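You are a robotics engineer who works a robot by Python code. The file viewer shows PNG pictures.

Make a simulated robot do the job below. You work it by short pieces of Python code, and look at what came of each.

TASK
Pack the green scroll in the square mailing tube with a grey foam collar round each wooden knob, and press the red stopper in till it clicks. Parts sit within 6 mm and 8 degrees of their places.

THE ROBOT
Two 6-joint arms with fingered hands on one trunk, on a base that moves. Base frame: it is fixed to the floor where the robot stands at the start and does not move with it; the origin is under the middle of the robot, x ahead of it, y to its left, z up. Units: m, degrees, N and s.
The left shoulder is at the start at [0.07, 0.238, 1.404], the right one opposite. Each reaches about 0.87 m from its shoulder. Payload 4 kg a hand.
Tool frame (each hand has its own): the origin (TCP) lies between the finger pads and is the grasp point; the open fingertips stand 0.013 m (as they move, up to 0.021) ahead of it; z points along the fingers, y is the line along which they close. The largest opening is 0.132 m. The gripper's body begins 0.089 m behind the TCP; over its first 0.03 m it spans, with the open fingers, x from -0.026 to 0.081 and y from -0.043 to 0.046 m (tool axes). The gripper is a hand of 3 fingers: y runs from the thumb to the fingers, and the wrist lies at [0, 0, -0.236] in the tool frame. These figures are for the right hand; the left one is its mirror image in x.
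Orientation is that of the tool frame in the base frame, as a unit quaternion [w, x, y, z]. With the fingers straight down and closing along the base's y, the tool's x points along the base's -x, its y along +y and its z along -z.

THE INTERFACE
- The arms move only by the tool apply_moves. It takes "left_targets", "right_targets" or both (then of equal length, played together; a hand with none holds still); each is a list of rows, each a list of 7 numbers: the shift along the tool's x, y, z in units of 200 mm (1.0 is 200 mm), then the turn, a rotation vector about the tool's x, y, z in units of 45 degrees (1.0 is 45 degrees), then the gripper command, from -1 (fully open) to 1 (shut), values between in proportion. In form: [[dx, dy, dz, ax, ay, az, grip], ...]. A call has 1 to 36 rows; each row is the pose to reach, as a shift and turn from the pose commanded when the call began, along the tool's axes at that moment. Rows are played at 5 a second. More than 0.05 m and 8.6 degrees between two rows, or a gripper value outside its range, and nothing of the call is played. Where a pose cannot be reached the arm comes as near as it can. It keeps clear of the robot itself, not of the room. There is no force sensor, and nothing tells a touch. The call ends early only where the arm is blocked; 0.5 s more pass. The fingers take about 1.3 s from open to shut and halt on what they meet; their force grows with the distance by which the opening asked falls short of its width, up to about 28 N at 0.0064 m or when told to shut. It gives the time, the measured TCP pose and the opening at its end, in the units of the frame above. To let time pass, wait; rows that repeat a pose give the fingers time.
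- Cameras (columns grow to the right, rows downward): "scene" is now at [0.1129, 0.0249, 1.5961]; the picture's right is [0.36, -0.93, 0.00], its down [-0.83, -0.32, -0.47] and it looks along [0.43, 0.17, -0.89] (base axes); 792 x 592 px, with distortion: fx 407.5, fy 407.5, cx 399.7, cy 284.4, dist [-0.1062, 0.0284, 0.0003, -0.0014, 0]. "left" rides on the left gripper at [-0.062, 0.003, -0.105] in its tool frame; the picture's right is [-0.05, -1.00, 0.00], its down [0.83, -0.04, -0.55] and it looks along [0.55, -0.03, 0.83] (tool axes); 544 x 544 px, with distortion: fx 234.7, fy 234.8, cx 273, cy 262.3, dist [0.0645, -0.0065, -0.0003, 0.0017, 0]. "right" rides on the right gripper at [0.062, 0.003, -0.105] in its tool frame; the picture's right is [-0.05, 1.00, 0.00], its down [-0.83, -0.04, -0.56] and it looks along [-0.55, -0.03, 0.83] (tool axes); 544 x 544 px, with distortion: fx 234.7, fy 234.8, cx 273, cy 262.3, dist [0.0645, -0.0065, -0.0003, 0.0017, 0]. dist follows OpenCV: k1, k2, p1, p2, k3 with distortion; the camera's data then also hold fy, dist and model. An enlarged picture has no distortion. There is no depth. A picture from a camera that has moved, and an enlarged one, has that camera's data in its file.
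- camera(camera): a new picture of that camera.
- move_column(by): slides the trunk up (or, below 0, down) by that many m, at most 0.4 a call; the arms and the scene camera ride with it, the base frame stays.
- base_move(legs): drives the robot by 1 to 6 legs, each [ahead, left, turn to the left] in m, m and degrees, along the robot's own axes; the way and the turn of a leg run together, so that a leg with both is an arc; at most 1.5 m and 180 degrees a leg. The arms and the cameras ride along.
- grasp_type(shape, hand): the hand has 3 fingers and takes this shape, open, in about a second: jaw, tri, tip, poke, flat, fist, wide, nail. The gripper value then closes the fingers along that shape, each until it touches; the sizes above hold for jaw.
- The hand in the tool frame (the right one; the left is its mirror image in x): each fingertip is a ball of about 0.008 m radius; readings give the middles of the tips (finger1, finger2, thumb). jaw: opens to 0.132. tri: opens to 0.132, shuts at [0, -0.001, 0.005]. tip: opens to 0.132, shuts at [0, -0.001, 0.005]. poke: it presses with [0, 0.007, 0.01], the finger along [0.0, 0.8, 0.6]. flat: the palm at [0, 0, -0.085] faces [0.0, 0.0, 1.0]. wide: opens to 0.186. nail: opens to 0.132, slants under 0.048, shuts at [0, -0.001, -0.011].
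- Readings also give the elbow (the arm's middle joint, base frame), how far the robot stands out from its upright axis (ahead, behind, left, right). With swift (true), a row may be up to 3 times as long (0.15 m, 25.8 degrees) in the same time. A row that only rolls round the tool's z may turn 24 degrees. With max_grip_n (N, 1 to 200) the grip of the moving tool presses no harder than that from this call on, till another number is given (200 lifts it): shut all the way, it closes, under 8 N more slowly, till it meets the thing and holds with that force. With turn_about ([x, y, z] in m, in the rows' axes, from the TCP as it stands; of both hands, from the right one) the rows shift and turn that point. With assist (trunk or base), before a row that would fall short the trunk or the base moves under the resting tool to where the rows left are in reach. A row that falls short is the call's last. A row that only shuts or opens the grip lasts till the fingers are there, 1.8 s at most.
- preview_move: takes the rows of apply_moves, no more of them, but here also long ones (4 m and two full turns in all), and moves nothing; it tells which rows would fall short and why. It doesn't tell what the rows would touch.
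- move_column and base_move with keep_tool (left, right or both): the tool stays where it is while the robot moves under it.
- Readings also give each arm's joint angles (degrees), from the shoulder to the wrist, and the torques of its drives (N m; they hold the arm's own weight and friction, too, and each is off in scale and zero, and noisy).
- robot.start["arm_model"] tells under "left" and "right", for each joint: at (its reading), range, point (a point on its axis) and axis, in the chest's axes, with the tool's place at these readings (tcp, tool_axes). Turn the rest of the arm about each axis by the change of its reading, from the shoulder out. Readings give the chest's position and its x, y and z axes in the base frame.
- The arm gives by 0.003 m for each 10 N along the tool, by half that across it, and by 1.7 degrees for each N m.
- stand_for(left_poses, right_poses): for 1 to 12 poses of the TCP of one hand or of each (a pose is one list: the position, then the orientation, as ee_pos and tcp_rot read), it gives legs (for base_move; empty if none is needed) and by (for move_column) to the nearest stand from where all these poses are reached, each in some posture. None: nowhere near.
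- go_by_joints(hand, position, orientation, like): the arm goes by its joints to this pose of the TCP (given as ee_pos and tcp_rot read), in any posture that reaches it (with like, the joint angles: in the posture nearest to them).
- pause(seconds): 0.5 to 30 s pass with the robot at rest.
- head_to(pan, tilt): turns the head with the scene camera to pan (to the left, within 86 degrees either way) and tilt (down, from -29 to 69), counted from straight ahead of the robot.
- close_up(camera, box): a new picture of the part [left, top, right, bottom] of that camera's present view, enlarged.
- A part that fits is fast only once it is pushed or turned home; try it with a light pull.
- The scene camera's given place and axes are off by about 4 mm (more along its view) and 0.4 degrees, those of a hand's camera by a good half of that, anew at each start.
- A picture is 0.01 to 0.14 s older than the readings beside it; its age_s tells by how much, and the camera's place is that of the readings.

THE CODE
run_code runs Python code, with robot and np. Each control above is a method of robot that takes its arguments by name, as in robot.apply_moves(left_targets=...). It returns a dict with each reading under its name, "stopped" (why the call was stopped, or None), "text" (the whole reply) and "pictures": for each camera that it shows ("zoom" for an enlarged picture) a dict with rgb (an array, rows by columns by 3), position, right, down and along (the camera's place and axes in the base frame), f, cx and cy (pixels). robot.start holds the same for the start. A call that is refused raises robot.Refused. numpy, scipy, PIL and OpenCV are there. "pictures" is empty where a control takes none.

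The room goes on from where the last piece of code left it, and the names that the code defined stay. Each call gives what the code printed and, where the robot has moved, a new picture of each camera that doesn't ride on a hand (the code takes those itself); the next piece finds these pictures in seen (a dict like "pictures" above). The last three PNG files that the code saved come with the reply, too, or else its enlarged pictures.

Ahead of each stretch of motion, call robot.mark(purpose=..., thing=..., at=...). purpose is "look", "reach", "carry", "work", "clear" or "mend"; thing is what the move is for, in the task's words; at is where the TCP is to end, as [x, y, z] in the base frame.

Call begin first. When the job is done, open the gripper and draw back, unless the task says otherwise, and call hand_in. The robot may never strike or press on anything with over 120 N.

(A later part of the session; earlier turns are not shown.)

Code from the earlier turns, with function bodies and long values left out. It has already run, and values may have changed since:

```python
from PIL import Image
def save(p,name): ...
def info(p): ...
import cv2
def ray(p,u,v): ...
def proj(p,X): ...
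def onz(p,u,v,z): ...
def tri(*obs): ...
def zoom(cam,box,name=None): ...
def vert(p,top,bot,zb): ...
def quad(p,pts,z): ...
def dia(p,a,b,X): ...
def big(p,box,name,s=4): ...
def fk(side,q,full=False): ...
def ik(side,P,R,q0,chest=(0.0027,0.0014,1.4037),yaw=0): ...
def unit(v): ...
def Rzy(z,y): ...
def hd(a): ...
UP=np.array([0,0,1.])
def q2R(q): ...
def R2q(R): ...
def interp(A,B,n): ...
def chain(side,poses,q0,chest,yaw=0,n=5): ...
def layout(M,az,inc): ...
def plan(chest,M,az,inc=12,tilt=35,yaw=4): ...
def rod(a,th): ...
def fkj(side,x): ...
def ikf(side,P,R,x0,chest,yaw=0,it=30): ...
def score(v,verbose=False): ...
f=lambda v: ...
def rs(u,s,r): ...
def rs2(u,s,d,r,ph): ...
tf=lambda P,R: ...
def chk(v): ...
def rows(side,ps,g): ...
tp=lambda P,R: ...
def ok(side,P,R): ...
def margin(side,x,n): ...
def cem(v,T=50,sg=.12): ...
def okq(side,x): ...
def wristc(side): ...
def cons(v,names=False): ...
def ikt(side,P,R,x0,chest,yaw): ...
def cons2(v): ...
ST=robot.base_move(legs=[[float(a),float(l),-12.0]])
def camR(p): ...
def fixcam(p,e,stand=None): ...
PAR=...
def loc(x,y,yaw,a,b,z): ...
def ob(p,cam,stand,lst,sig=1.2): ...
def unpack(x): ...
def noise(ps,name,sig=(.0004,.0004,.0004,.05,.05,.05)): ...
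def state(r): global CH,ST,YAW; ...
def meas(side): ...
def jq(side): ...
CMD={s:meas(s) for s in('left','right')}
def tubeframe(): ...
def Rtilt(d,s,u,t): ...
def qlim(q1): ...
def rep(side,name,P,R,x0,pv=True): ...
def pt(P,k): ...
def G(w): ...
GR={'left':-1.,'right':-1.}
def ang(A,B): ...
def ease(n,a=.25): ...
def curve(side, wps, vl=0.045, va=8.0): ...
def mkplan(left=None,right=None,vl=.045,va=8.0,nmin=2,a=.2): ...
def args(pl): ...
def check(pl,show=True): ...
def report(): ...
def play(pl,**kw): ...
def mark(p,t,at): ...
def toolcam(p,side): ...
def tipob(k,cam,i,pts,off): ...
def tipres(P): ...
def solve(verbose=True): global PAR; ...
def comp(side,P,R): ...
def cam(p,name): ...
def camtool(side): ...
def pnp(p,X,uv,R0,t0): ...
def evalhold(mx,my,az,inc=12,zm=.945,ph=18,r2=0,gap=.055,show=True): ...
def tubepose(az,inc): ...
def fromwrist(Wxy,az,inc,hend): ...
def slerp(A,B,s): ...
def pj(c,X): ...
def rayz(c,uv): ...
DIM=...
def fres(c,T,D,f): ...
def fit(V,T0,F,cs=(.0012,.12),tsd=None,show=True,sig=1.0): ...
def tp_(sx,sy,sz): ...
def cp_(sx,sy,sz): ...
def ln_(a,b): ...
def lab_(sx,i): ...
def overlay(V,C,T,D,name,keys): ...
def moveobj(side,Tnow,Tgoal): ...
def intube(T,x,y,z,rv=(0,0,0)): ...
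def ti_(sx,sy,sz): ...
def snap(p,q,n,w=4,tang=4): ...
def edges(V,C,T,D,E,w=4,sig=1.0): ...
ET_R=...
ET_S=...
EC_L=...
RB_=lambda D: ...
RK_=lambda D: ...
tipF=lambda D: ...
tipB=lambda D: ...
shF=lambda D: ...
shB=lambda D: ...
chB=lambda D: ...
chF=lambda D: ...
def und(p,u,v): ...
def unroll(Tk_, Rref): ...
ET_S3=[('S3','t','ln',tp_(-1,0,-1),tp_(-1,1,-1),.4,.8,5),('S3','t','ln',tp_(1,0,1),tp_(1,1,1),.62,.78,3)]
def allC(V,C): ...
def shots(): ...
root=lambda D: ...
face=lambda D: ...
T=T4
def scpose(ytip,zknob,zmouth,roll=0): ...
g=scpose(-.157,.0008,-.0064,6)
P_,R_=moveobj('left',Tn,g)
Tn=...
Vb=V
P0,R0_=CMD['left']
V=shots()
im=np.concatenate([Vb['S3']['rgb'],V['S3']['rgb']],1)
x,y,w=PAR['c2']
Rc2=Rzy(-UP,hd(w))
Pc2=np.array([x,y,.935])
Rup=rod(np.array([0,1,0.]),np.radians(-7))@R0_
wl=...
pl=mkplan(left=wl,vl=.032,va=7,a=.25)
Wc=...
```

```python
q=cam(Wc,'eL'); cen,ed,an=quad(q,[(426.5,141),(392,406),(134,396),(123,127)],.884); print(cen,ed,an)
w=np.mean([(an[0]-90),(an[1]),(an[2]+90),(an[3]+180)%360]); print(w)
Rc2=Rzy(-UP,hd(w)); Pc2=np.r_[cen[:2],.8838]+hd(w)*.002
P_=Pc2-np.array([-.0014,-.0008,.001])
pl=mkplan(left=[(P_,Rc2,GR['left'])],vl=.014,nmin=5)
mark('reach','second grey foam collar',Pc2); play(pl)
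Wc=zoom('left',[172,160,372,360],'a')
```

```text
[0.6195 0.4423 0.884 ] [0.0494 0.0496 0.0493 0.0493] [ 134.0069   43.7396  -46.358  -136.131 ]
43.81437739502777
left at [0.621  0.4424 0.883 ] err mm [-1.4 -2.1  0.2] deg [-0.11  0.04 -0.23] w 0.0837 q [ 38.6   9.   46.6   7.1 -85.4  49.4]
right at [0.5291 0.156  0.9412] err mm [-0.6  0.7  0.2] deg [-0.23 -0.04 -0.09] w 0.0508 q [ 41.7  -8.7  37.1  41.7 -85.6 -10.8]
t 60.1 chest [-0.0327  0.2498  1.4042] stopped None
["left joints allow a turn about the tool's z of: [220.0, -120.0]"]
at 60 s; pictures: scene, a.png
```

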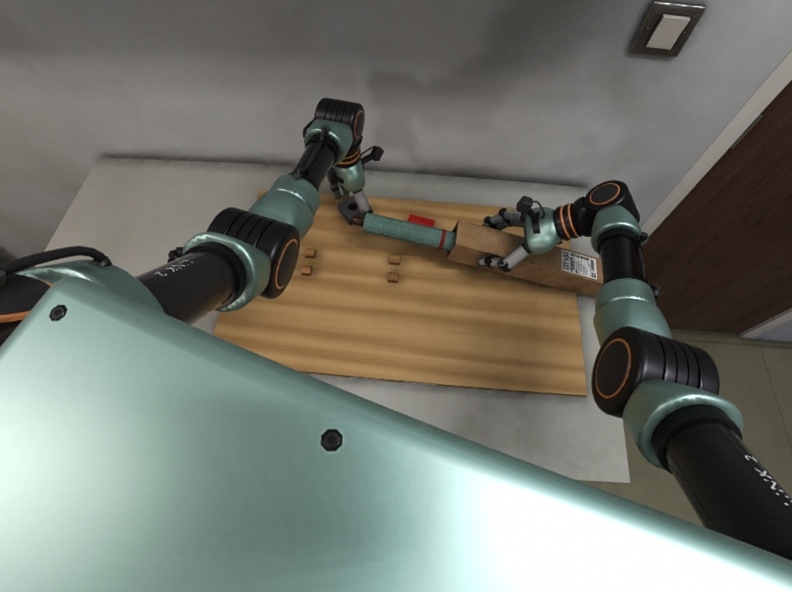

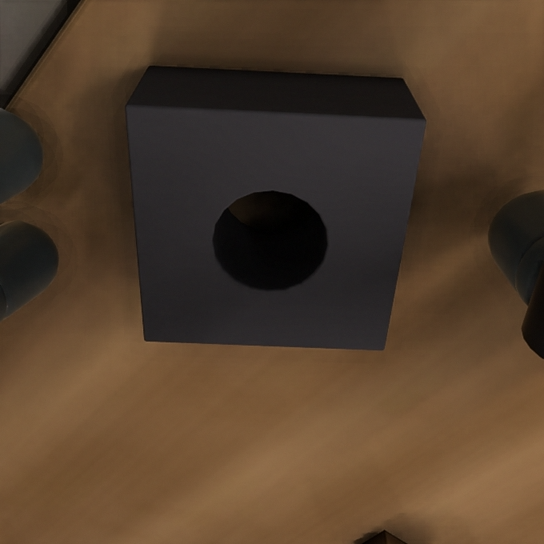

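```python
P_=CMD['left'][0]
mark('reach','second grey foam collar',P_); play({'left':[(P_,Rc2,G(.065)),(P_,Rc2,1.)]},max_grip_n=14)
Wc=zoom('left',[172,160,372,360],'a')
V={'R':zoom('right',[180,0,345,165],'VR'),'S':zoom('scene',[385,190,517,289]),'S2':zoom('scene',[310,180,442,279],'VS2'),'S3':zoom('scene',[500,215,632,314])}
```

```text
left at [0.6211 0.4423 0.8832] err mm [-1.3 -2.2  0.4] deg [-0.11  0.04 -0.33] w 0.0468 q [ 38.6   9.   46.6   7.1 -85.4  49.4]
right at [0.529  0.156  0.9412] err mm [-0.7  0.7  0.2] deg [-0.23 -0.04 -0.09] w 0.0508 q [ 41.7  -8.7  37.   41.7 -85.5 -10.8]
t 62.2 chest [-0.0327  0.2497  1.4042] stopped None
["left joints allow a turn about the tool's z of: [220.0, -120.0]"]
at 62 s; pictures: scene, a.png, VR.png, VS2.png
```

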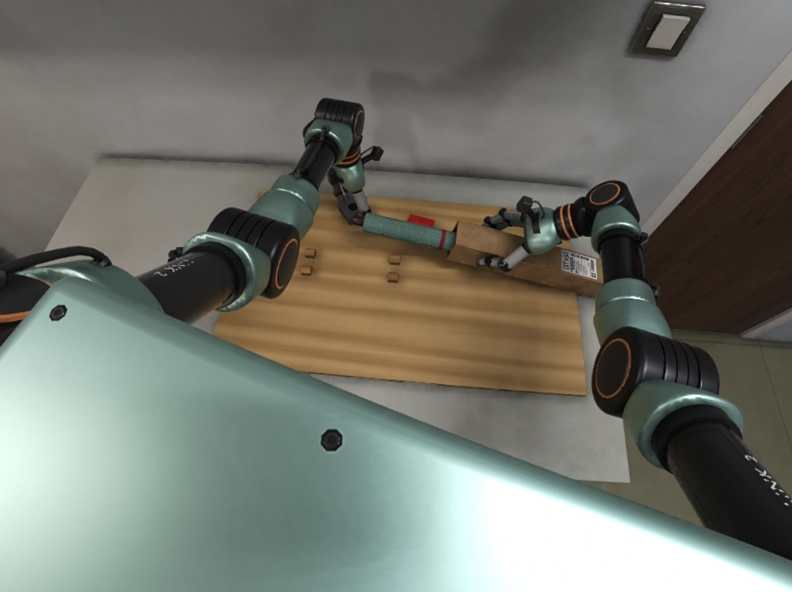

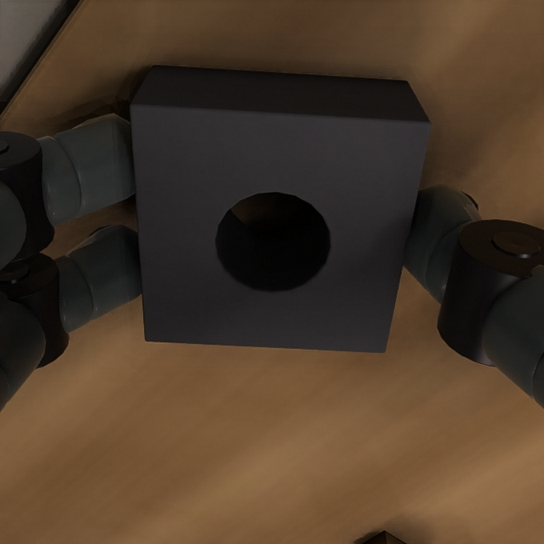

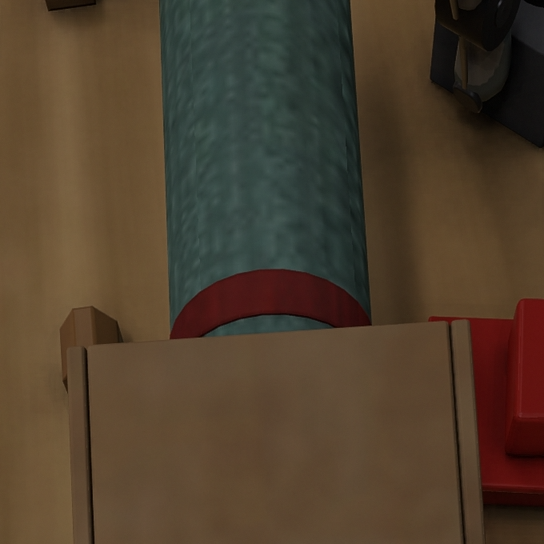

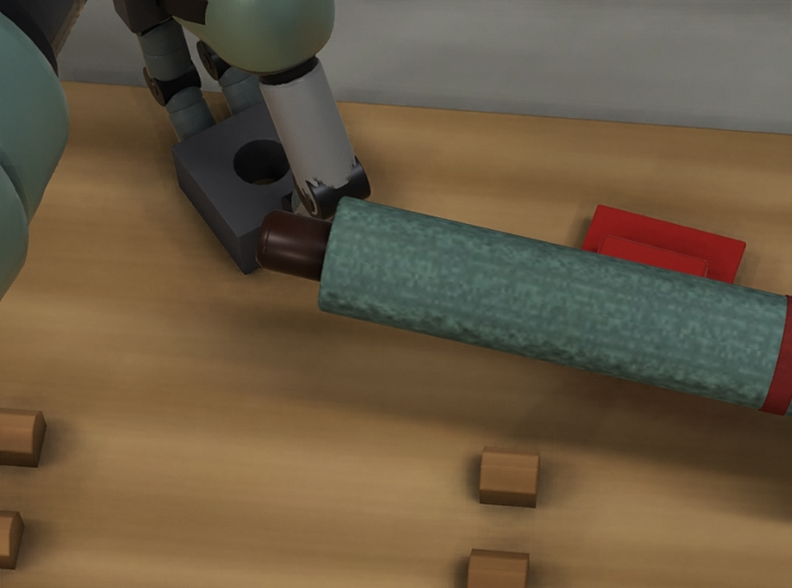

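```python
qT=toolcam(cam(Wc,'eL'),'left'); h=.0249
t_,R_,r_=pnp(qT,[[-h,h,0],[-h,-h,0],[h,-h,0],[h,h,0],[-h,h,.024],[-h,-h,.024]],np.array([(130.5,103),(430.5,123),(386,352),(145,341),(152,65),(408,81)]),np.eye(3),np.zeros(3))
print('collar in tool',t_,np.degrees(cv2.Rodrigues(R_)[0].ravel()),np.round(r_,1))
CinT=(t_+R_[:,2]*.024, R_@np.array([[0,0,-1],[1,0,0],[0,-1,0.]]))   # front face centre; axes side,out,up
F1=[('ci','S2','k',tipB,(258,241),1.5),('ci','S2','k',shB,(325,250),1.5),('cy','S2','k',RB_,(400,208),2),('cy','S2','k',RB_,(400,329),2)]
T5={'t':T['t'],'k':scpose(-.157,.001,-.007)}; TS={'t':[.002]*3+[.3,.3,.3],'k':[.005]*3+[2,.1,1]}
T5,D,C=fit(V,T5,F1+[('pt','R','t',tp_(-1,0,1),(67,348),2),('pt','R','t',tp_(1,0,1),(470,320),2),('cy','R','k',RB_,(164,130),2),('cy','R','k',RB_,(359,130),2)],tsd=TS,show=False)
EK=[('S2','k','cy',RB_,.2,.32,6,(1,-1)),('S2','k','cy',RK_,.333,.343,2,(1,-1)),('R','k','cy',RB_,.19,.23,4,(1,-1)),('S','k','cy',RB_,.185,.26,4,(1,-1))]
for w_ in(5,3):
    F=edges(V,allC(V,C),T5,D,ET_R+ET_S+ET_S3+EK,w=w_)+F1[:2]
    T5,D,C=fit(V,T5,F,tsd=TS,show=w_==3)
Tk5=unroll(T5['k'],T5['t'][1]); tip=Tk5[0]+Tk5[1][:,1]*DIM['LS']; print('rear tip',tip,T5['t'][1].T@(tip-T5['t'][0]))
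def tool_for(Tgoal,inT): R=Tgoal[1]@inT[1].T; return Tgoal[0]-R@inT[0],R
Pp,Rp_=tool_for((tip+Tk5[1][:,1]*.018,Tk5[1]),CinT); rep('left','pre',Pp,Rp_,[30,28,35,100,-98,-25])
```

```text
collar in tool [ 0.0007 -0.0011 -0.0009] [0.3726 0.5358 0.5088] [-0.2  1.   0.6 -0.8 -1.1  1.   0.2  0.3  1.6 -0.7 -1.2 -0.9]
rms 0.52 bad []
{'TW': 56.97, 'RB': 19.02, 'RK': 9.82, 'LS': 351.4, 'LK': 23.36, 'CR': 2.41} {'R': array([-0.36, -0.31,  0.18, -0.02, -0.02,  0.01]), 'S': array([ 0.44, -0.25,  0.04,  0.07,  0.03,  0.01])}
tube [0.5292 0.2201 0.9474] az 89.55 inc 11.00 roll -0.34
k in tube frame (side,out,up mm; deg) [  -0.72 -156.74    1.84   -3.31   -0.03   -0.04] +- [0.92 1.16 1.47 0.44 0.27 0.29]
rear tip [0.5301 0.4141 0.9663] [-0.0005  0.1941 -0.0185]
pre [0.532 0.455 0.972] [  39.4   28.8    8.4   97.1 -105.4  -38.4] err 0.0163 q2m 44.2 Y
at 62 s; pictures: scene
```

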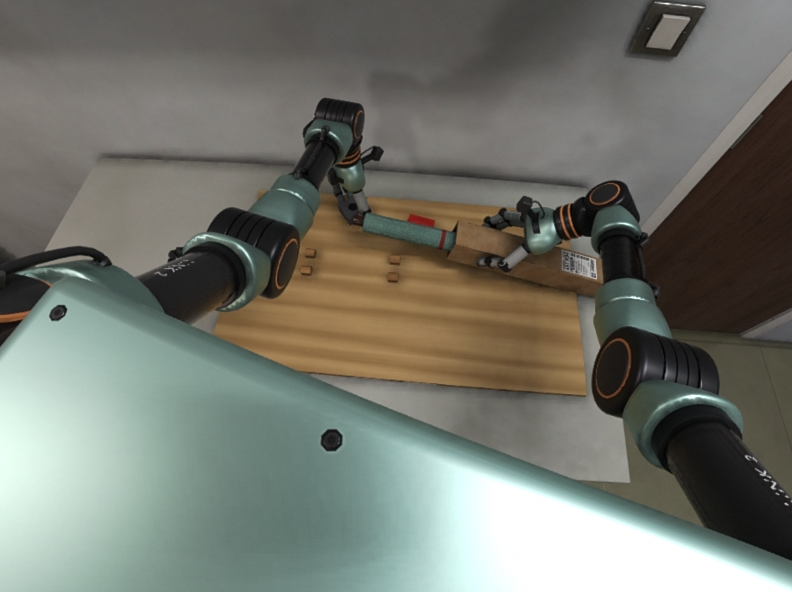

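```python
piv=np.array([.5265,-.118,0]); dR=rod(UP,np.radians(3.5))
def rotT(Tx): return piv+dR@(Tx[0]-piv),dR@Tx[1]
PR,RR=rotT(CMD['right']); T6={'t':rotT(T5['t']),'k':rotT(Tk5)}
tip=T6['k'][0]+T6['k'][1][:,1]*DIM['LS']
Pp,Rp_=tool_for((tip+T6['k'][1][:,1]*.02,T6['k'][1]),CinT); Pp=Pp-np.array([-.0012,-.0015,.002])
P0=CMD['left'][0]
wl=[(P0+[0,.004,.03],slerp(Rc2,Rp_,.04),1.),(np.array([.59,.485,.955]),slerp(Rc2,Rp_,.45),1.),(np.array([.53,.478,.972]),slerp(Rc2,Rp_,.85),1.),(Pp,Rp_,1.)]
pl=mkplan(left=wl,right=[(PR,RR,1.)],vl=.03,va=7.5,a=.2)
check(pl)
```

```text
l [0.622 0.445 0.888] [ 39.  10.  47.   8. -86.  49.   0.  25.]
l [0.622 0.447 0.905] [ 37.  11.  52.  10. -89.  48.   0.  25.]
l [0.621 0.455 0.925] [ 34.  15.  60.  20. -91.  46.   0.  28.]
l [0.615 0.465 0.936] [ 30.  20.  65.  31. -90.  43.   0.  32.]
l [0.608 0.474 0.943] [ 26.  25.  68.  43. -87.  39.   0.  36.]
l [0.6   0.481 0.949] [ 23.  29.  69.  54. -84.  34.   0.  39.]
l [0.591 0.485 0.954] [ 20.  32.  69.  65. -81.  28.   0.  42.]
l [0.582 0.485 0.959] [ 18.  35.  67.  76. -80.  21.   0.  44.]
l [0.571 0.484 0.964] [ 16.  36.  65.  86. -79.  13.   0.  45.]
l [0.558 0.482 0.968] [ 14.  37.  62.  95. -80.   5.   0.  46.]
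l [0.543 0.48  0.971] [ 14.  37.  58. 102. -83.  -4.   0.  46.]
l [0.528 0.478 0.972] [ 14.  36.  52. 108. -87. -12.   0.  45.]
l [0.512 0.468 0.972] [ 15.  34.  47. 112. -92. -19.   0.  43.]
l [0.501 0.46  0.971] [ 15.  33.  45. 113. -95. -23.   0.  42.]
l [0.498 0.457 0.971] [ 15.  32.  44. 114. -96. -24.   0.  41.]
r [0.529 0.155 0.941] [ 42.  -9.  36.  42. -85. -11.   0.   8.]
r [0.529 0.155 0.941] [ 42.  -9.  36.  42. -85. -11.   0.   8.]
r [0.527 0.155 0.941] [ 42.  -9.  36.  42. -86. -11.   0.   8.]
r [0.526 0.155 0.941] [ 42.  -9.  36.  42. -86. -12.   0.   7.]
r [0.525 0.155 0.941] [ 42.  -9.  37.  42. -86. -12.   0.   7.]
r [0.523 0.155 0.941] [ 41.  -9.  37.  42. -87. -12.   0.   7.]
r [0.522 0.155 0.941] [ 41.  -9.  37.  42. -87. -12.   0.   7.]
r [0.521 0.155 0.941] [ 41.  -9.  38.  42. -87. -12.   0.   7.]
r [0.519 0.155 0.941] [ 41.  -9.  38.  41. -88. -12.   0.   7.]
r [0.518 0.155 0.941] [ 41.  -9.  38.  41. -88. -12.   0.   7.]
r [0.517 0.155 0.941] [ 41.  -9.  39.  41. -88. -12.   0.   7.]
r [0.515 0.155 0.941] [ 40.  -9.  39.  41. -89. -12.   0.   7.]
r [0.514 0.155 0.941] [ 40.  -9.  39.  41. -89. -12.   0.   7.]
r [0.513 0.155 0.941] [ 40.  -9.  39.  41. -89. -13.   0.   7.]
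r [0.513 0.155 0.941] [ 40.  -9.  39.  41. -89. -13.   0.   7.]
['every row is in reach']
at 62 s; pictures: scene
```

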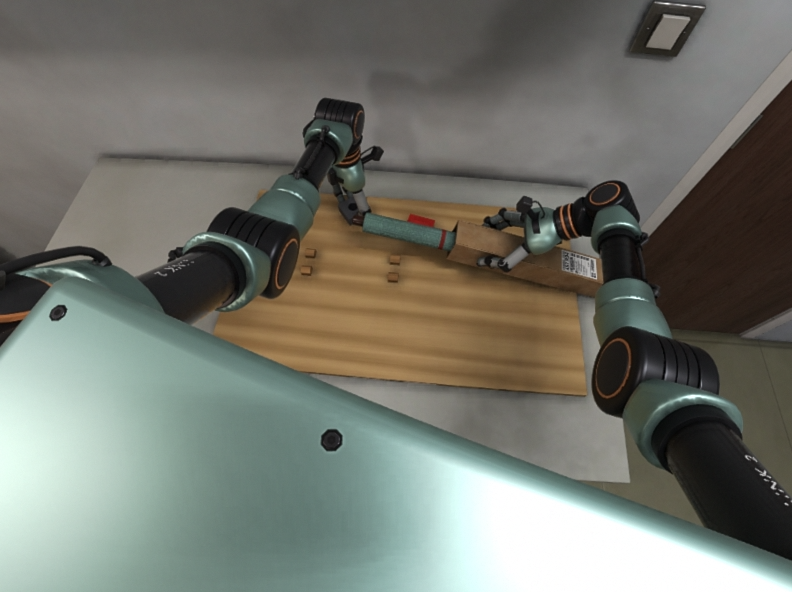

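```python
mark('carry','second grey foam collar',Pp); play(pl)
def shots2(sb=(290,180,422,279)):
    return {'R':zoom('right',[180,0,345,165]),'S':zoom('scene',[385,200,517,299]),'S3':zoom('scene',[500,215,632,314]),'L':zoom('left',[188,112,372,296],'VL'),'L2':zoom('left',[226,115,318,207],'VL2'),'S2':zoom('scene',list(sb),'VS2')}
V=shots2()
```

```text
left at [0.4972 0.4574 0.9731] err mm [-0.5 -0.1  2.4] deg [-0.19 -0.03 -0.31] w 0.0463 q [ 14.7  32.3  45.1 114.2 -95.4 -23.9]
right at [0.514  0.1553 0.94  ] err mm [ 1.   0.3 -1. ] deg [ 0.02  0.28 -0.15] w 0.0508 q [ 40.4  -8.6  39.1  41.3 -89.  -12.5]
t 65.8 chest [-0.0349  0.2506  1.4055] stopped None
["left joints allow a turn about the tool's z of: [140.0, -190.0]", "right joints allow a turn about the tool's z of: [180.0, -160.0]"]
at 66 s; pictures: scene, VL.png, VL2.png, VS2.png
```

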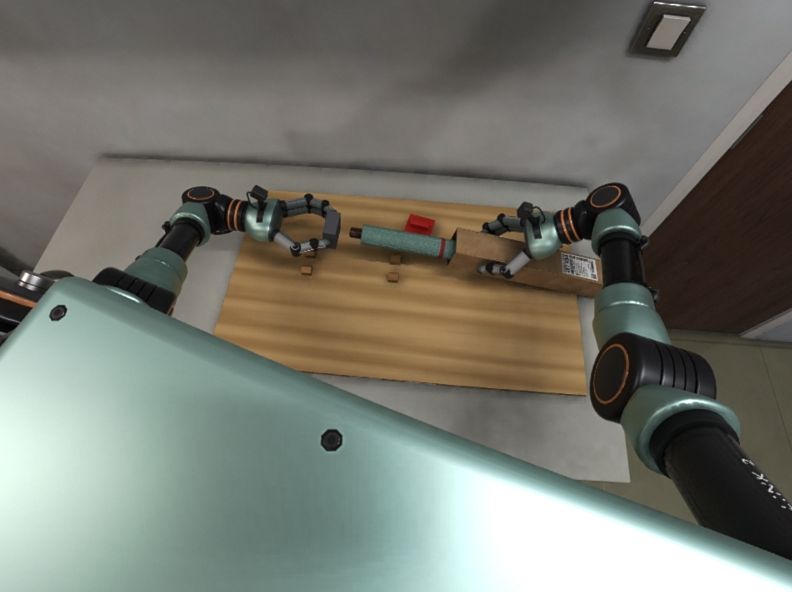

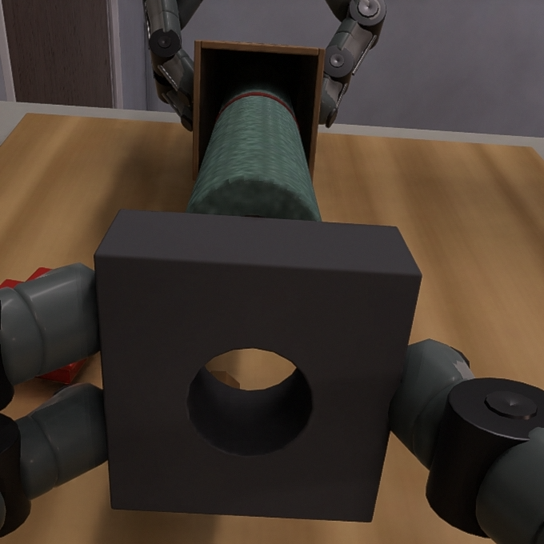

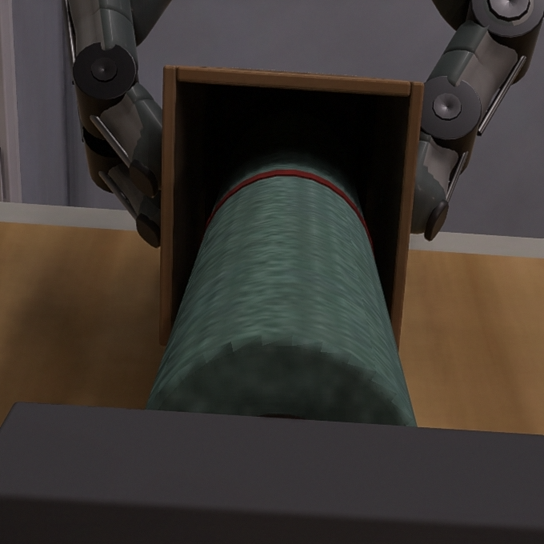

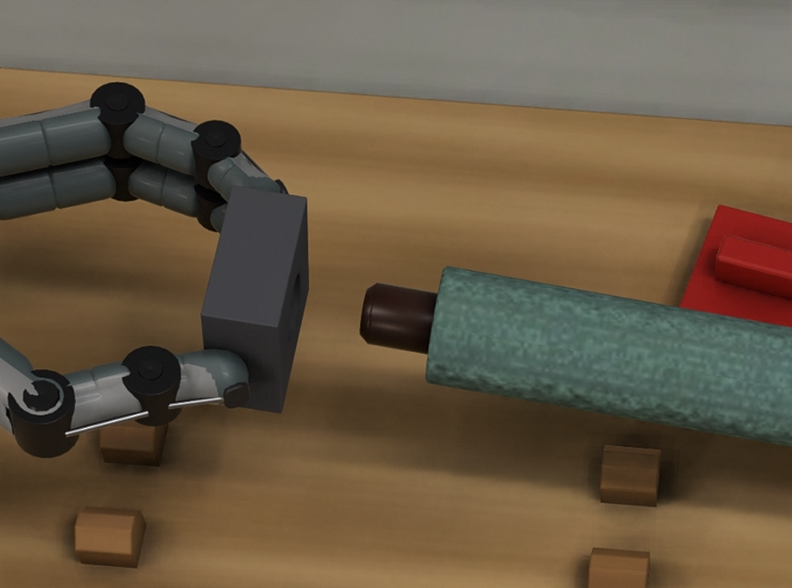

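```python
Pm,Rm=meas('left')
T7={'t':T6['t'],'k':T6['k'],'c':(Pm+Rm@CinT[0],Rm@CinT[1])}
faceB=lambda D:(D['LS']-D['LK'],D['RB']-.001)
F0=[('pt','L2','t',tp_(1,0,1),(163,66),2),('pt','L2','t',tp_(-1,0,1),(423,81),2),('pt','L2','t',tp_(1,0,-1),(160,345),2),
 ('pt','L','c',cp_(1,1,1),(95,255),2),('pt','L','c',cp_(-1,1,1),(421,274),2),('pt','L','c',cp_(1,1,-1),(111,508),2),('pt','L','c',cp_(-1,1,-1),(372,522),2),('pt','L','c',cp_(1,0,1),(119,211),2),('pt','L','c',cp_(-1,0,1),(396,227),2),
 ('pt','S2','c',cp_(1,0,1),(307,197),2),('pt','S2','c',cp_(1,1,1),(233,186),2),('pt','S2','c',cp_(-1,1,1),(202,315),2),('pt','S2','c',cp_(-1,0,1),(277,326),2),('pt','S2','c',cp_(-1,0,-1),(282,412),2),
 ('pt','R','t',tp_(-1,0,1),(67,348),4),('pt','R','t',tp_(1,0,1),(470,320),4)]
F1=[('ci','S2','k',tipB,(360.5,314),1.5),('ci','S2','k',shB,(433,320),1.5),('ci','L2','k',faceB,(285,343),5),('ci','L2','k',lambda D:(D['LS']-D['LK'],D['RK']),(281,415),3)]
F2=[('cy','S2','k',RB_,(500,273),2),('cy','S2','k',RB_,(500,395),2),('cy','L2','k',RB_,(172,330),2),('cy','L2','k',RB_,(393,340),2),('cy','L2','k',RB_,(205,235),2),('cy','L2','k',RB_,(371,250),2)]
TS={'t':[.002]*3+[.3,.3,.3],'k':[.005]*3+[1,.1,1],'c':[.004]*3+[1,1,1]}
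T7,D,C=fit(V,T7,F0+F1+F2,tsd=TS,show=False)
EK=[('S2','k','cy',RB_,.22,.32,6,(1,-1)),('S2','k','cy',RK_,.333,.344,3,(1,-1)),('R','k','cy',RB_,.19,.23,4,(1,-1)),('S','k','cy',RB_,.185,.26,4,(1,-1)),('L2','k','cy',RB_,.29,.323,4,(1,-1))]
ET_L2=[('L2','t','ln',ti_(1,0,1),ti_(-1,0,1),.1,.9,5),('L2','t','ln',tp_(1,0,1),tp_(1,0,-1),.65,.95,3),('L2','t','ln',tp_(-1,0,1),tp_(-1,0,-1),.65,.9,3)]
EC_S2=[('S2','c','ln',cp_(1,0,1),cp_(1,1,1),.1,.3,2),('S2','c','ln',cp_(1,1,1),cp_(-1,1,1),.4,.9,4),('S2','c','ln',cp_(1,0,1),cp_(1,0,-1),.15,.85,4),('S2','c','ln',cp_(1,0,-1),cp_(-1,0,-1),.15,.85,4),('S2','c','ln',cp_(-1,0,1),cp_(-1,1,1),.2,.8,3),('S2','c','ln',cp_(-1,0,-1),cp_(-1,1,-1),.1,.35,2),('S2','c','ln',cp_(1,0,1),cp_(-1,0,1),.2,.8,3)]
for w_ in(5,3):
    F=edges(V,allC(V,C),T7,D,ET_R+ET_S+ET_S3+ET_L2+EK+EC_L+EC_S2,w=w_)+F1
    T7,D,C=fit(V,T7,F,tsd=TS,show=w_==3)
def tipinfo(T,D):
    tip=T['k'][0]+T['k'][1][:,1]*D['LS']; P,R=T['c']; print('rear tip in collar frame',np.round(R.T@(tip-P)*1000,2),'axis',np.round(np.degrees(R.T@T['k'][1][:,1])[[0,2]],2)); return tip
tip=tipinfo(T7,D); overlay(V,C,T7,D,'o1',['L2']); overlay(V,C,T7,D,'o2',['S2'])
```

```text
rms 0.51 bad []
{'TW': 56.86, 'CS': 50.08, 'CT': 23.89, 'RB': 18.92, 'RK': 9.81, 'LS': 351.4, 'LK': 23.55, 'WT': 2.34, 'CR': 2.4} {'L': array([-0.1 ,  0.39, -2.19,  0.06, -0.34, -0.14]), 'R': array([-0.56,  0.88, -0.1 , -0.03, -0.02,  0.04]), 'S': array([ 0.57, -0.  ,  0.65, -0.  ,  0.09,  0.25])}
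tube [0.5085 0.2186 0.9472] az 92.54 inc 11.09 roll -0.63
k in tube frame (side,out,up mm; deg) [  -1.52 -156.78    3.33   -3.54   -0.23   -0.18] +- [0.56 1.05 1.11 0.28 0.23 0.16]
c in tube frame (side,out,up mm; deg) [ -0.93 215.81 -22.79  -4.66  -0.46   0.29] +- [0.6  0.33 0.84 0.23 0.19 0.28]
rear tip in collar frame [  0.5  -22.14   2.6 ] axis [0.47 1.12]
at 66 s; pictures: o1.png, o2.png
```

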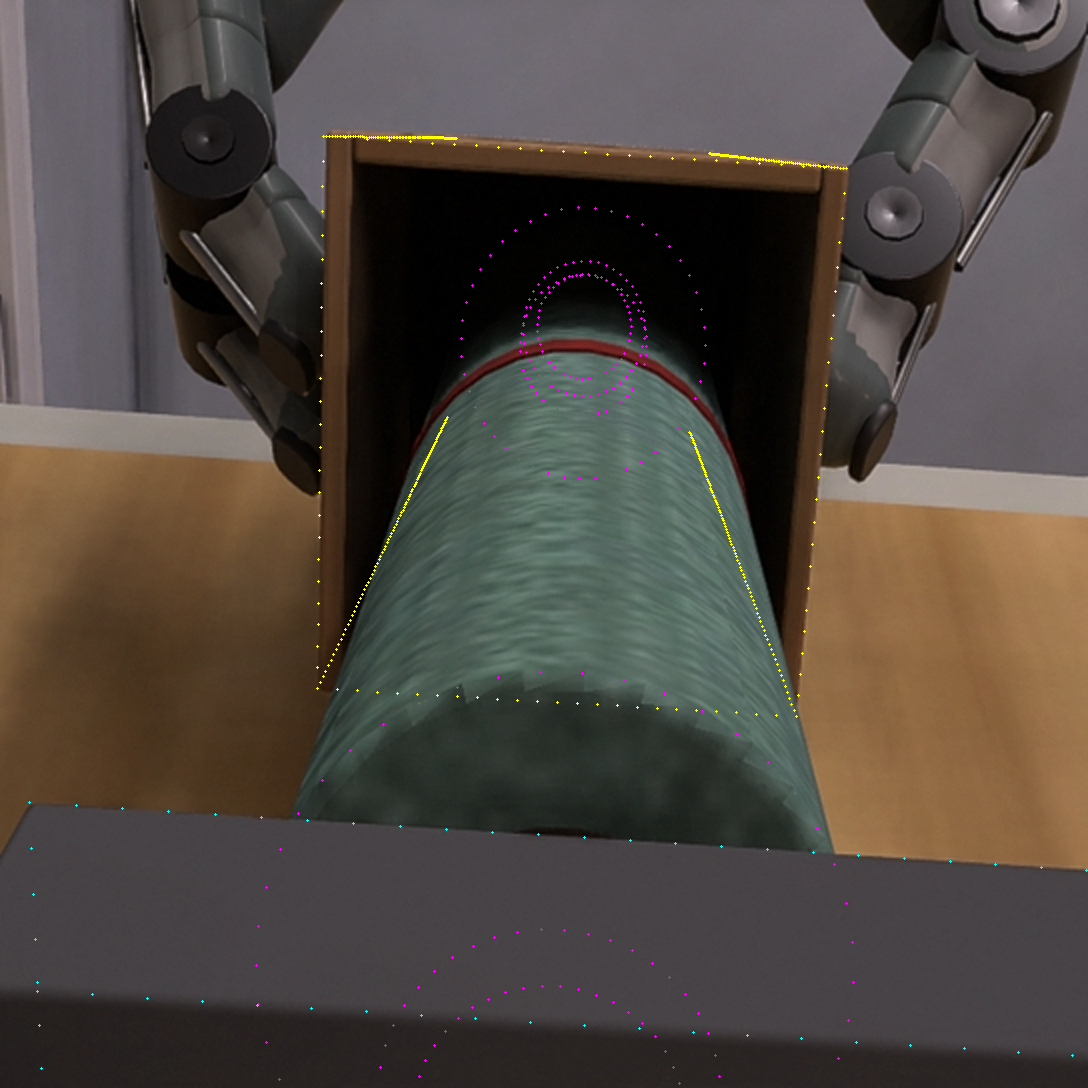

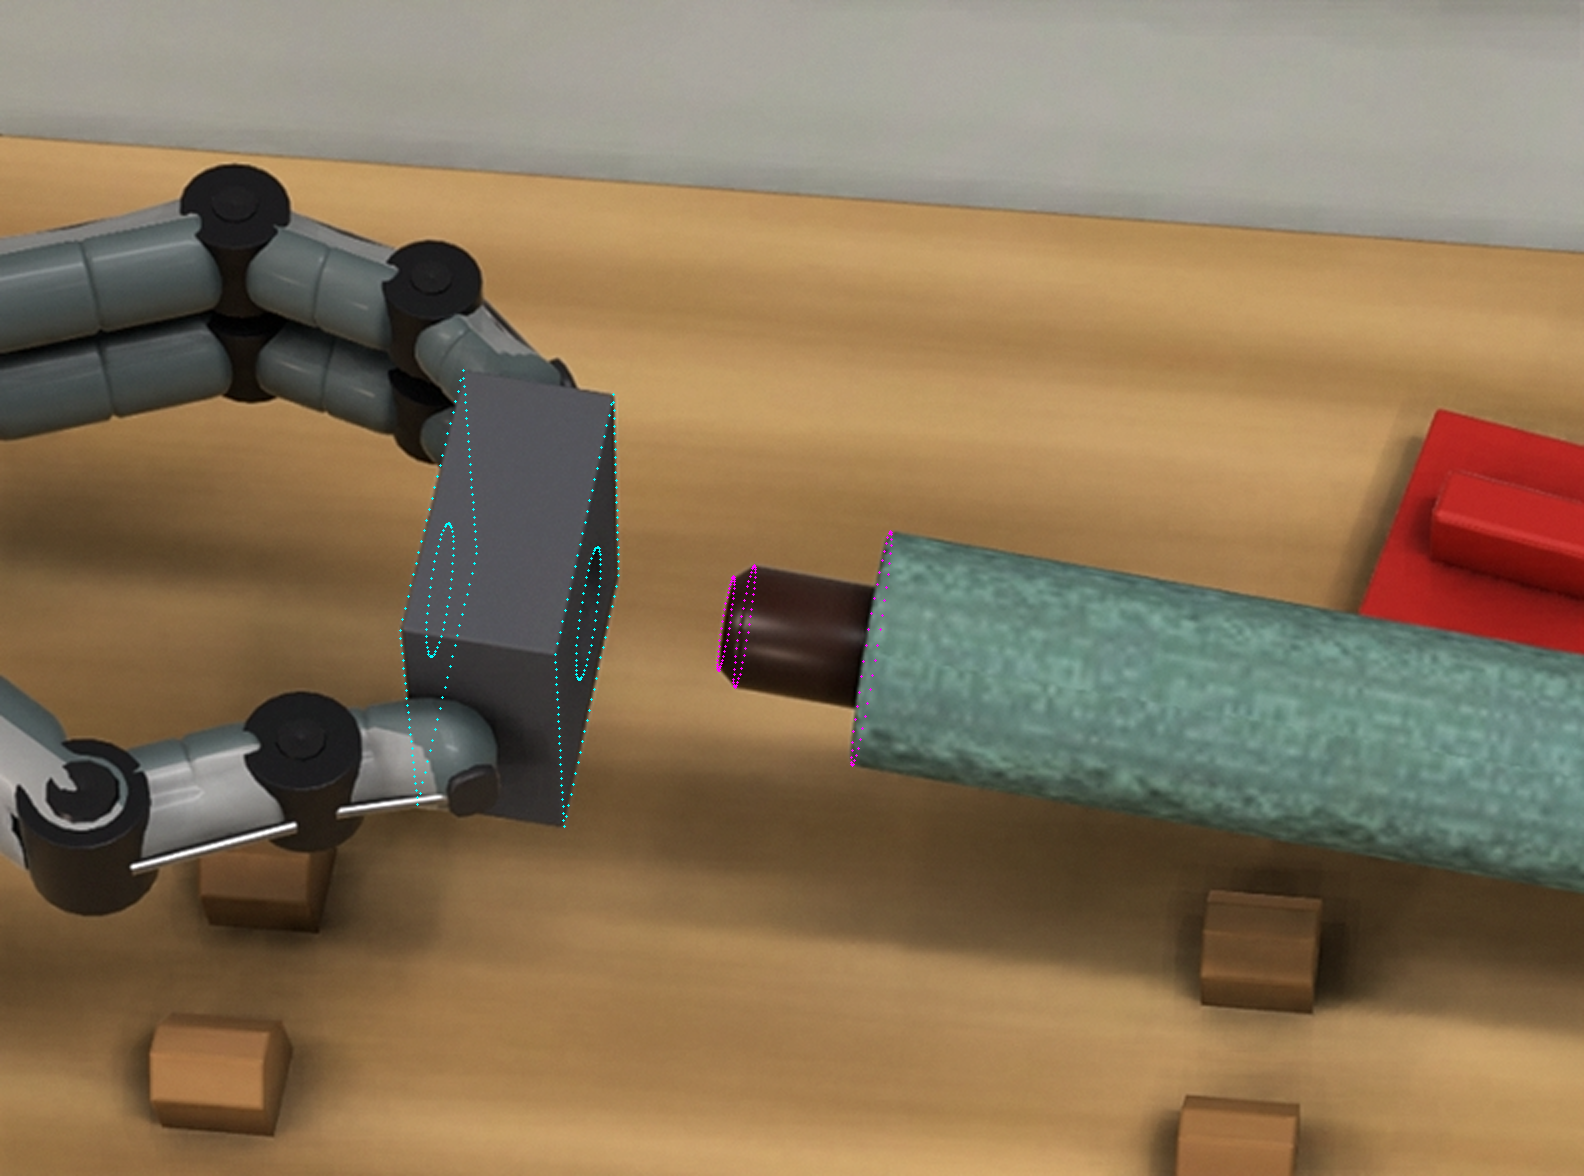

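```python
T=T7; Tk7=unroll(T['k'],T['t'][1]); Rk=Tk7[1]
goal=(tip+Rk@np.array([0,.001,.0003]),Rk)
P_,R_=moveobj('left',T['c'],goal)
pl=mkplan(left=[(P_,R_,1.)],vl=.008,nmin=4,a=.3)
mark('carry','second grey foam collar',P_); play(pl); V=shots2()
```

```text
left at [0.4966 0.4355 0.9725] err mm [-2.9 -0.6  0.8] deg [-0.09 -0.16 -0.06] w 0.0463 q [ 12.8  31.1  50.8 113.  -92.3 -20.4]
right at [0.5144 0.1552 0.9399] err mm [ 1.4  0.2 -1.1] deg [ 0.1   0.2  -0.19] w 0.0508 q [ 40.5  -8.6  39.   41.3 -89.  -12.5]
t 66.9 chest [-0.0344  0.2502  1.4055] stopped None
["left joints allow a turn about the tool's z of: [150.0, -190.0]"]
at 67 s; pictures: scene, VL.png, VL2.png, VS2.png
```

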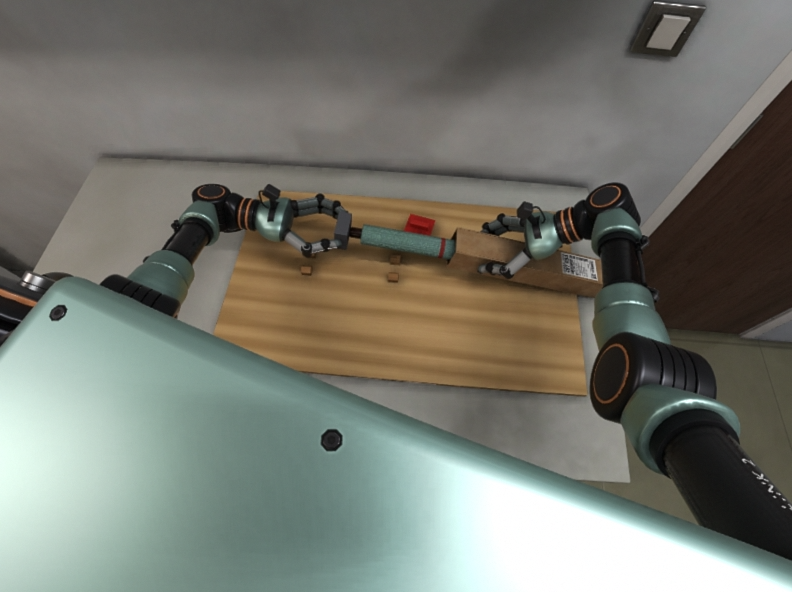

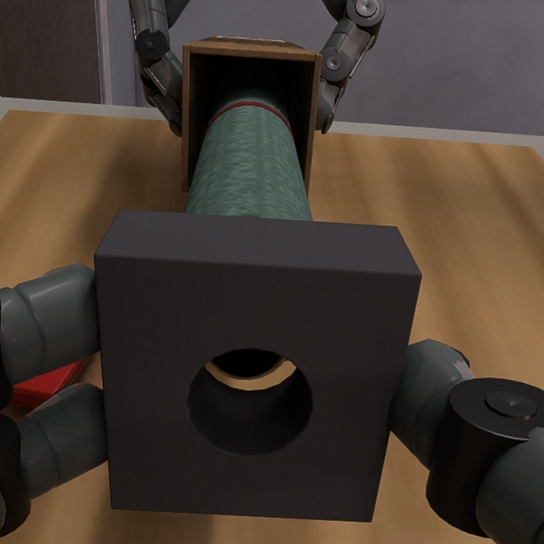

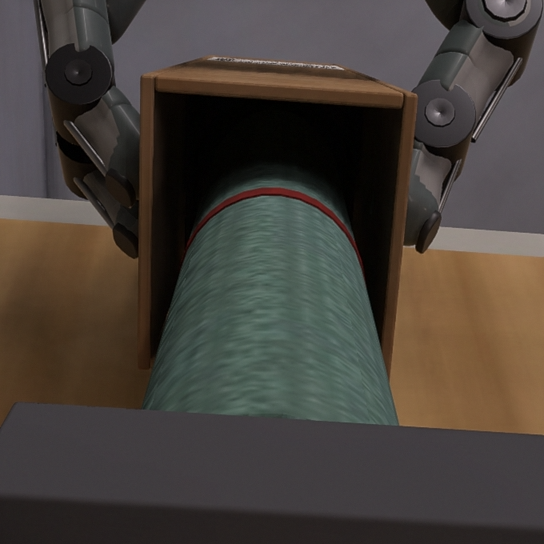

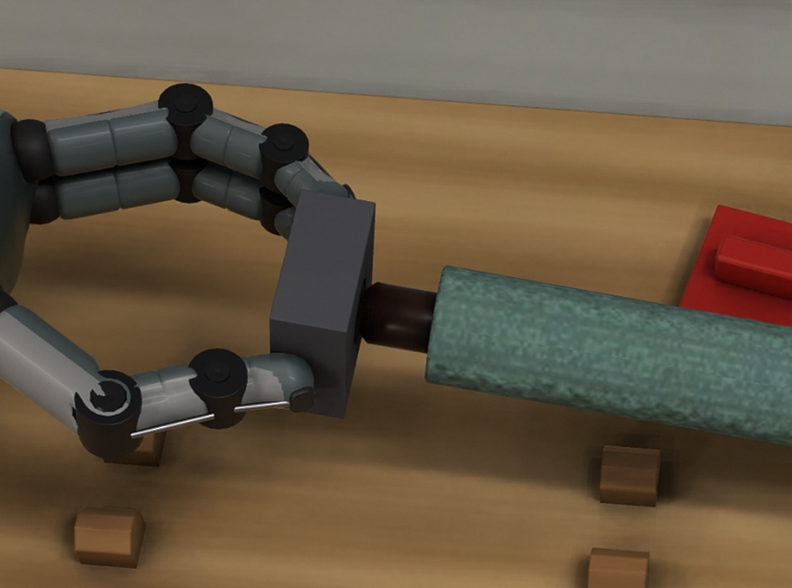

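```python
V['L3']=zoom('left',[226,195,318,287],'VL3')
T8={'t':T['t'],'k':T['k'],'c':goal}
F0=[('pt','L2','t',tp_(1,0,1),(141,74),2),('pt','L2','t',tp_(-1,0,1),(417,92),2),('pt','L2','t',tp_(1,0,-1),(139,368),2)]+F0[3:9]+[('pt','S2','c',cp_(1,0,1),(375,203),2),('pt','S2','c',cp_(1,1,1),(300,192),2),('pt','S2','c',cp_(-1,1,1),(271,320),2),('pt','S2','c',cp_(-1,0,1),(346,331),2),('pt','S2','c',cp_(-1,0,-1),(346,417),2)]+F0[-2:]
F1=[('ci','S2','k',shB,(433,320),1.5),('ci','S2','k',tipB,(360.5,314),2),('ci','L','k',tipB,(246,379),1.5),('ci','L','k',tipB,(222,371),1.5),('ci','L','k',tipB,(270,370),1.5)]
F2=[('cy','S2','k',RB_,(500,273),2),('cy','S2','k',RB_,(500,395),2),('cy','L2','k',RB_,(155,360),2),('cy','L2','k',RB_,(386,370),2)]
T8,D,C=fit(V,T8,F0+F1+F2,tsd=TS,show=False)
EK2=EK[:4]+[('L2','k','cy',RB_,.26,.285,4,(1,-1)),('L3','k','ci',tipB,235,305,5),('L3','c','ci',lambda D:(0,D['RH']),235,305,5),('L3','c','ci',lambda D:(D['CT'],D['RH']),60,120,4)]
for w_ in(5,3):
    F=edges(V,allC(V,C),T8,D,ET_R+ET_S+ET_S3+ET_L2+EK2+EC_L+EC_S2[:2]+EC_S2[4:],w=w_)+F1[:2]
    T8,D,C=fit(V,T8,F,tsd=TS,show=w_==3)
tip=tipinfo(T8,D); overlay(V,C,T8,D,'o1',['L3'])
```

```text
rms 0.46 bad []
{'TW': 56.79, 'CS': 50.15, 'CT': 23.82, 'RH': 10.86, 'RB': 18.98, 'RK': 9.82, 'LS': 351.4, 'LK': 23.55, 'WT': 2.35, 'CR': 2.37} {'L': array([-0.64,  0.64, -2.27,  0.05, -0.21, -0.06]), 'R': array([-0.95,  0.78, -0.32, -0.04, -0.04,  0.04]), 'S': array([ 0.86,  0.16,  0.63, -0.02,  0.07,  0.14])}
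tube [0.5083 0.2185 0.9474] az 92.64 inc 11.04 roll -0.70
k in tube frame (side,out,up mm; deg) [  -0.83 -157.09    2.27   -3.28   -0.31   -0.03] +- [0.59 1.19 1.08 0.28 0.2  0.18]
c in tube frame (side,out,up mm; deg) [ -1.77 194.65 -17.07  -3.61  -0.07  -0.53] +- [0.54 0.48 0.74 0.26 0.22 0.3 ]
rear tip in collar frame [ 1.18 -0.85 -0.82] axis [-0.49  0.33]
at 67 s; pictures: VL3.png, o1.png
```

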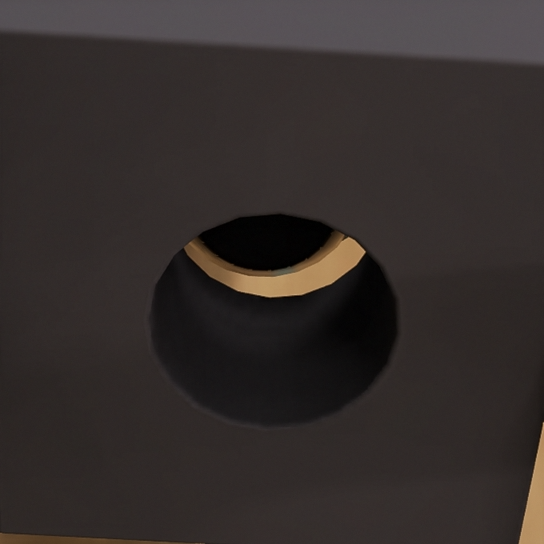

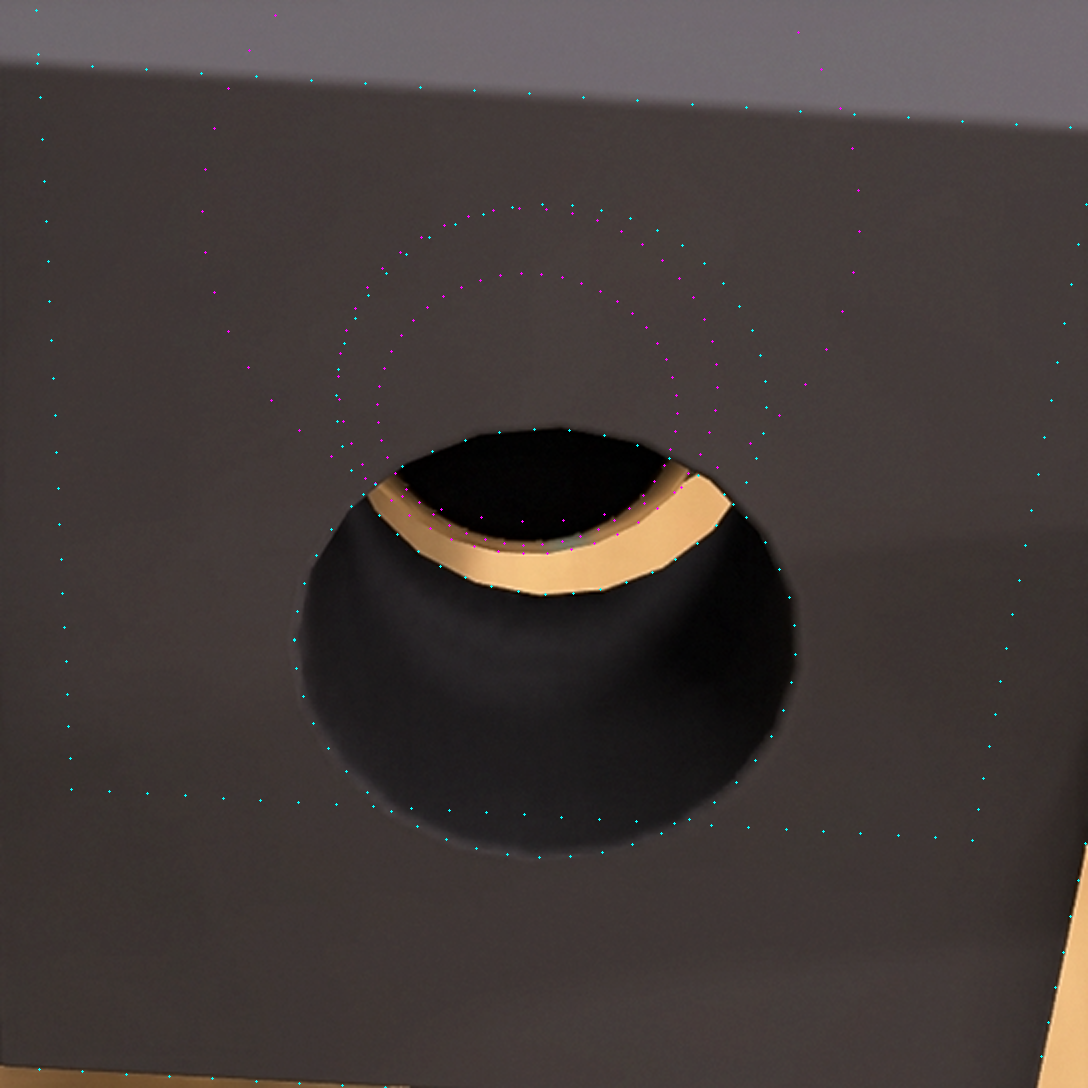

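```python
T=T8; Rk=unroll(T['k'],T['t'][1])[1]; P0,R0_=CMD['left']
pl={'left':[(P0+Rk@np.array([.0012,-y,-.0006]),R0_,1.) for y in(.001,.0035,.008,.014,.020,.0235,.0245)]}
mark('carry','second grey foam collar',pl['left'][-1][0]); play(pl); V=shots2()
Tc=(T['c'][0]+Rk@np.array([.0012,-.0245,-.0006]),T['c'][1])
```

```text
left at [0.4996 0.4119 0.9688] err mm [-2.2 -0.1  1. ] deg [-0.09 -0.16 -0.06] w 0.0463 q [ 12.9  28.7  52.3 111.1 -90.3 -19.4]
right at [0.5143 0.1552 0.9399] err mm [ 1.3  0.2 -1.1] deg [ 0.05  0.24 -0.08] w 0.0507 q [ 40.5  -8.6  39.   41.3 -89.  -12.5]
t 68.9 chest [-0.0346  0.2503  1.4055] stopped None
["left joints allow a turn about the tool's z of: [150.0, -190.0]"]
at 69 s; pictures: scene, VL.png, VL2.png, VS2.png
```

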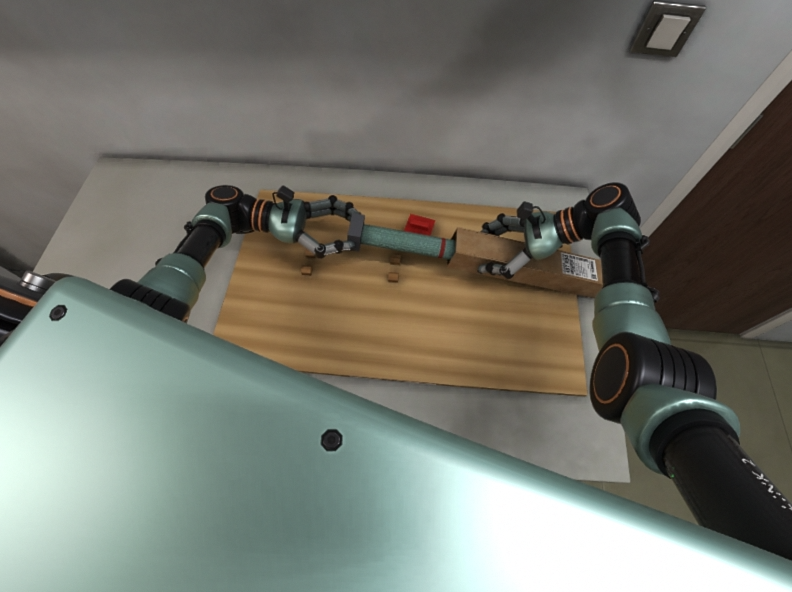

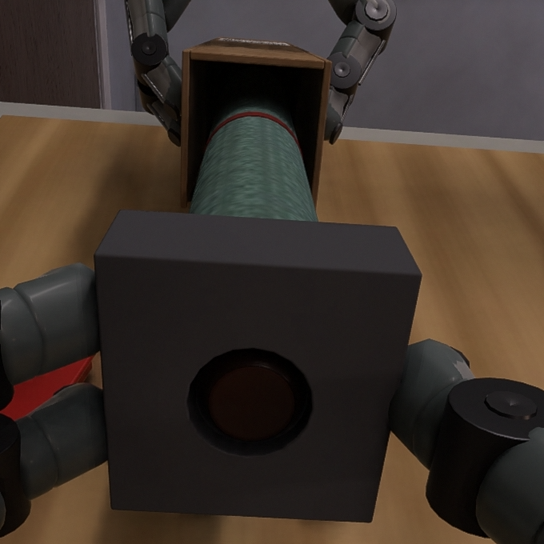

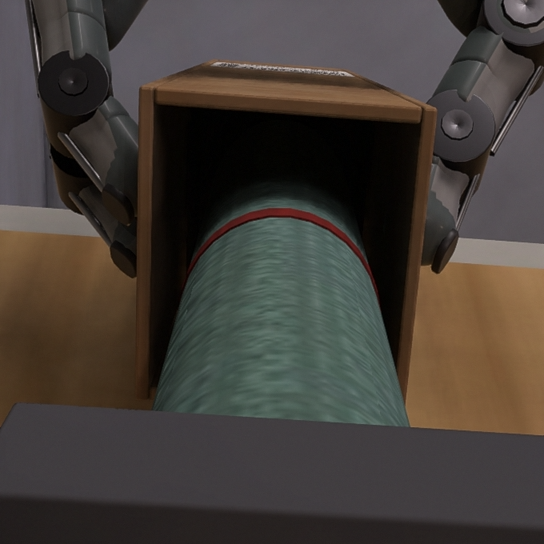

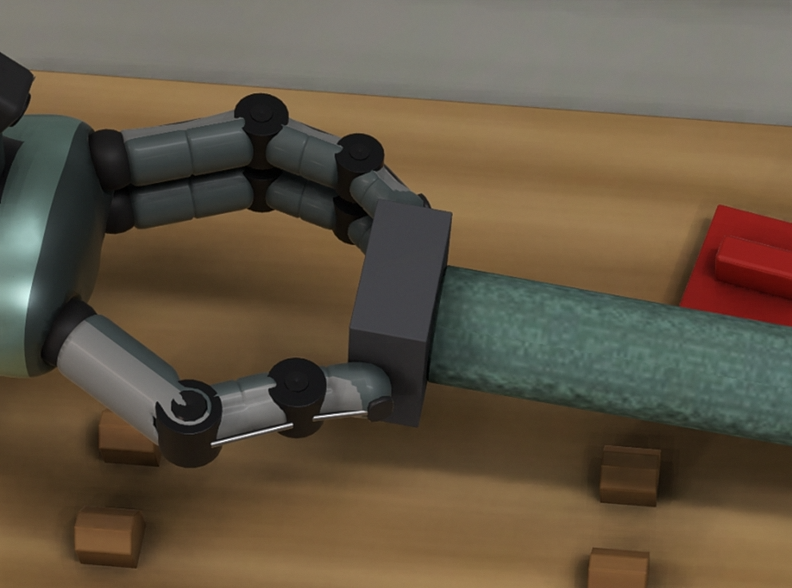

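```python
goals=[intube(T,0,.155,-.0125,(-2.8,0,0)),intube(T,0,.10,-.004,(-.8,0,0)),intube(T,0,.04,0,(0,0,0)),intube(T,0,.005,0,(0,0,0))]
wl=[moveobj('left',Tc,g)+(1.,) for g in goals]
pl=mkplan(left=wl,vl=.018,va=3,a=.3)
if check(pl,False):
    mark('work','green scroll and second grey foam collar',wl[-1][0]); play(pl); Tc=goals[-1]
    V={'L':zoom('left',[200,140,360,300],'VL'),'R':zoom('right',[185,10,340,165],'VR'),'S':zoom('scene',[385,200,517,299],'VS'),'L2':zoom('left',[226,105,318,197]),'S3':zoom('scene',[500,215,632,314])}
```

```text
left rows 13 min q2 margin 20.3 max|q6| 90 min q4 51 max err 0.2 min z 0.954
['every row is in reach']
left at [0.5082 0.2461 0.9542] err mm [-1.8 -0.6  0.6] deg [-0.38  0.22 -0.08] w 0.046 q [ 13.7  11.1  62.1  92.  -77.7 -10.3]
right at [0.5142 0.1554 0.9411] err mm [1.2 0.4 0.1] deg [ 0.02  0.28 -0.15] w 0.0507 q [ 40.4  -8.6  39.2  41.4 -89.1 -12.5]
t 71.7 chest [-0.0329  0.2512  1.4051] stopped None
["left joints allow a turn about the tool's z of: [160.0, -180.0]"]
at 72 s; pictures: scene, VL.png, VR.png, VS.png
```

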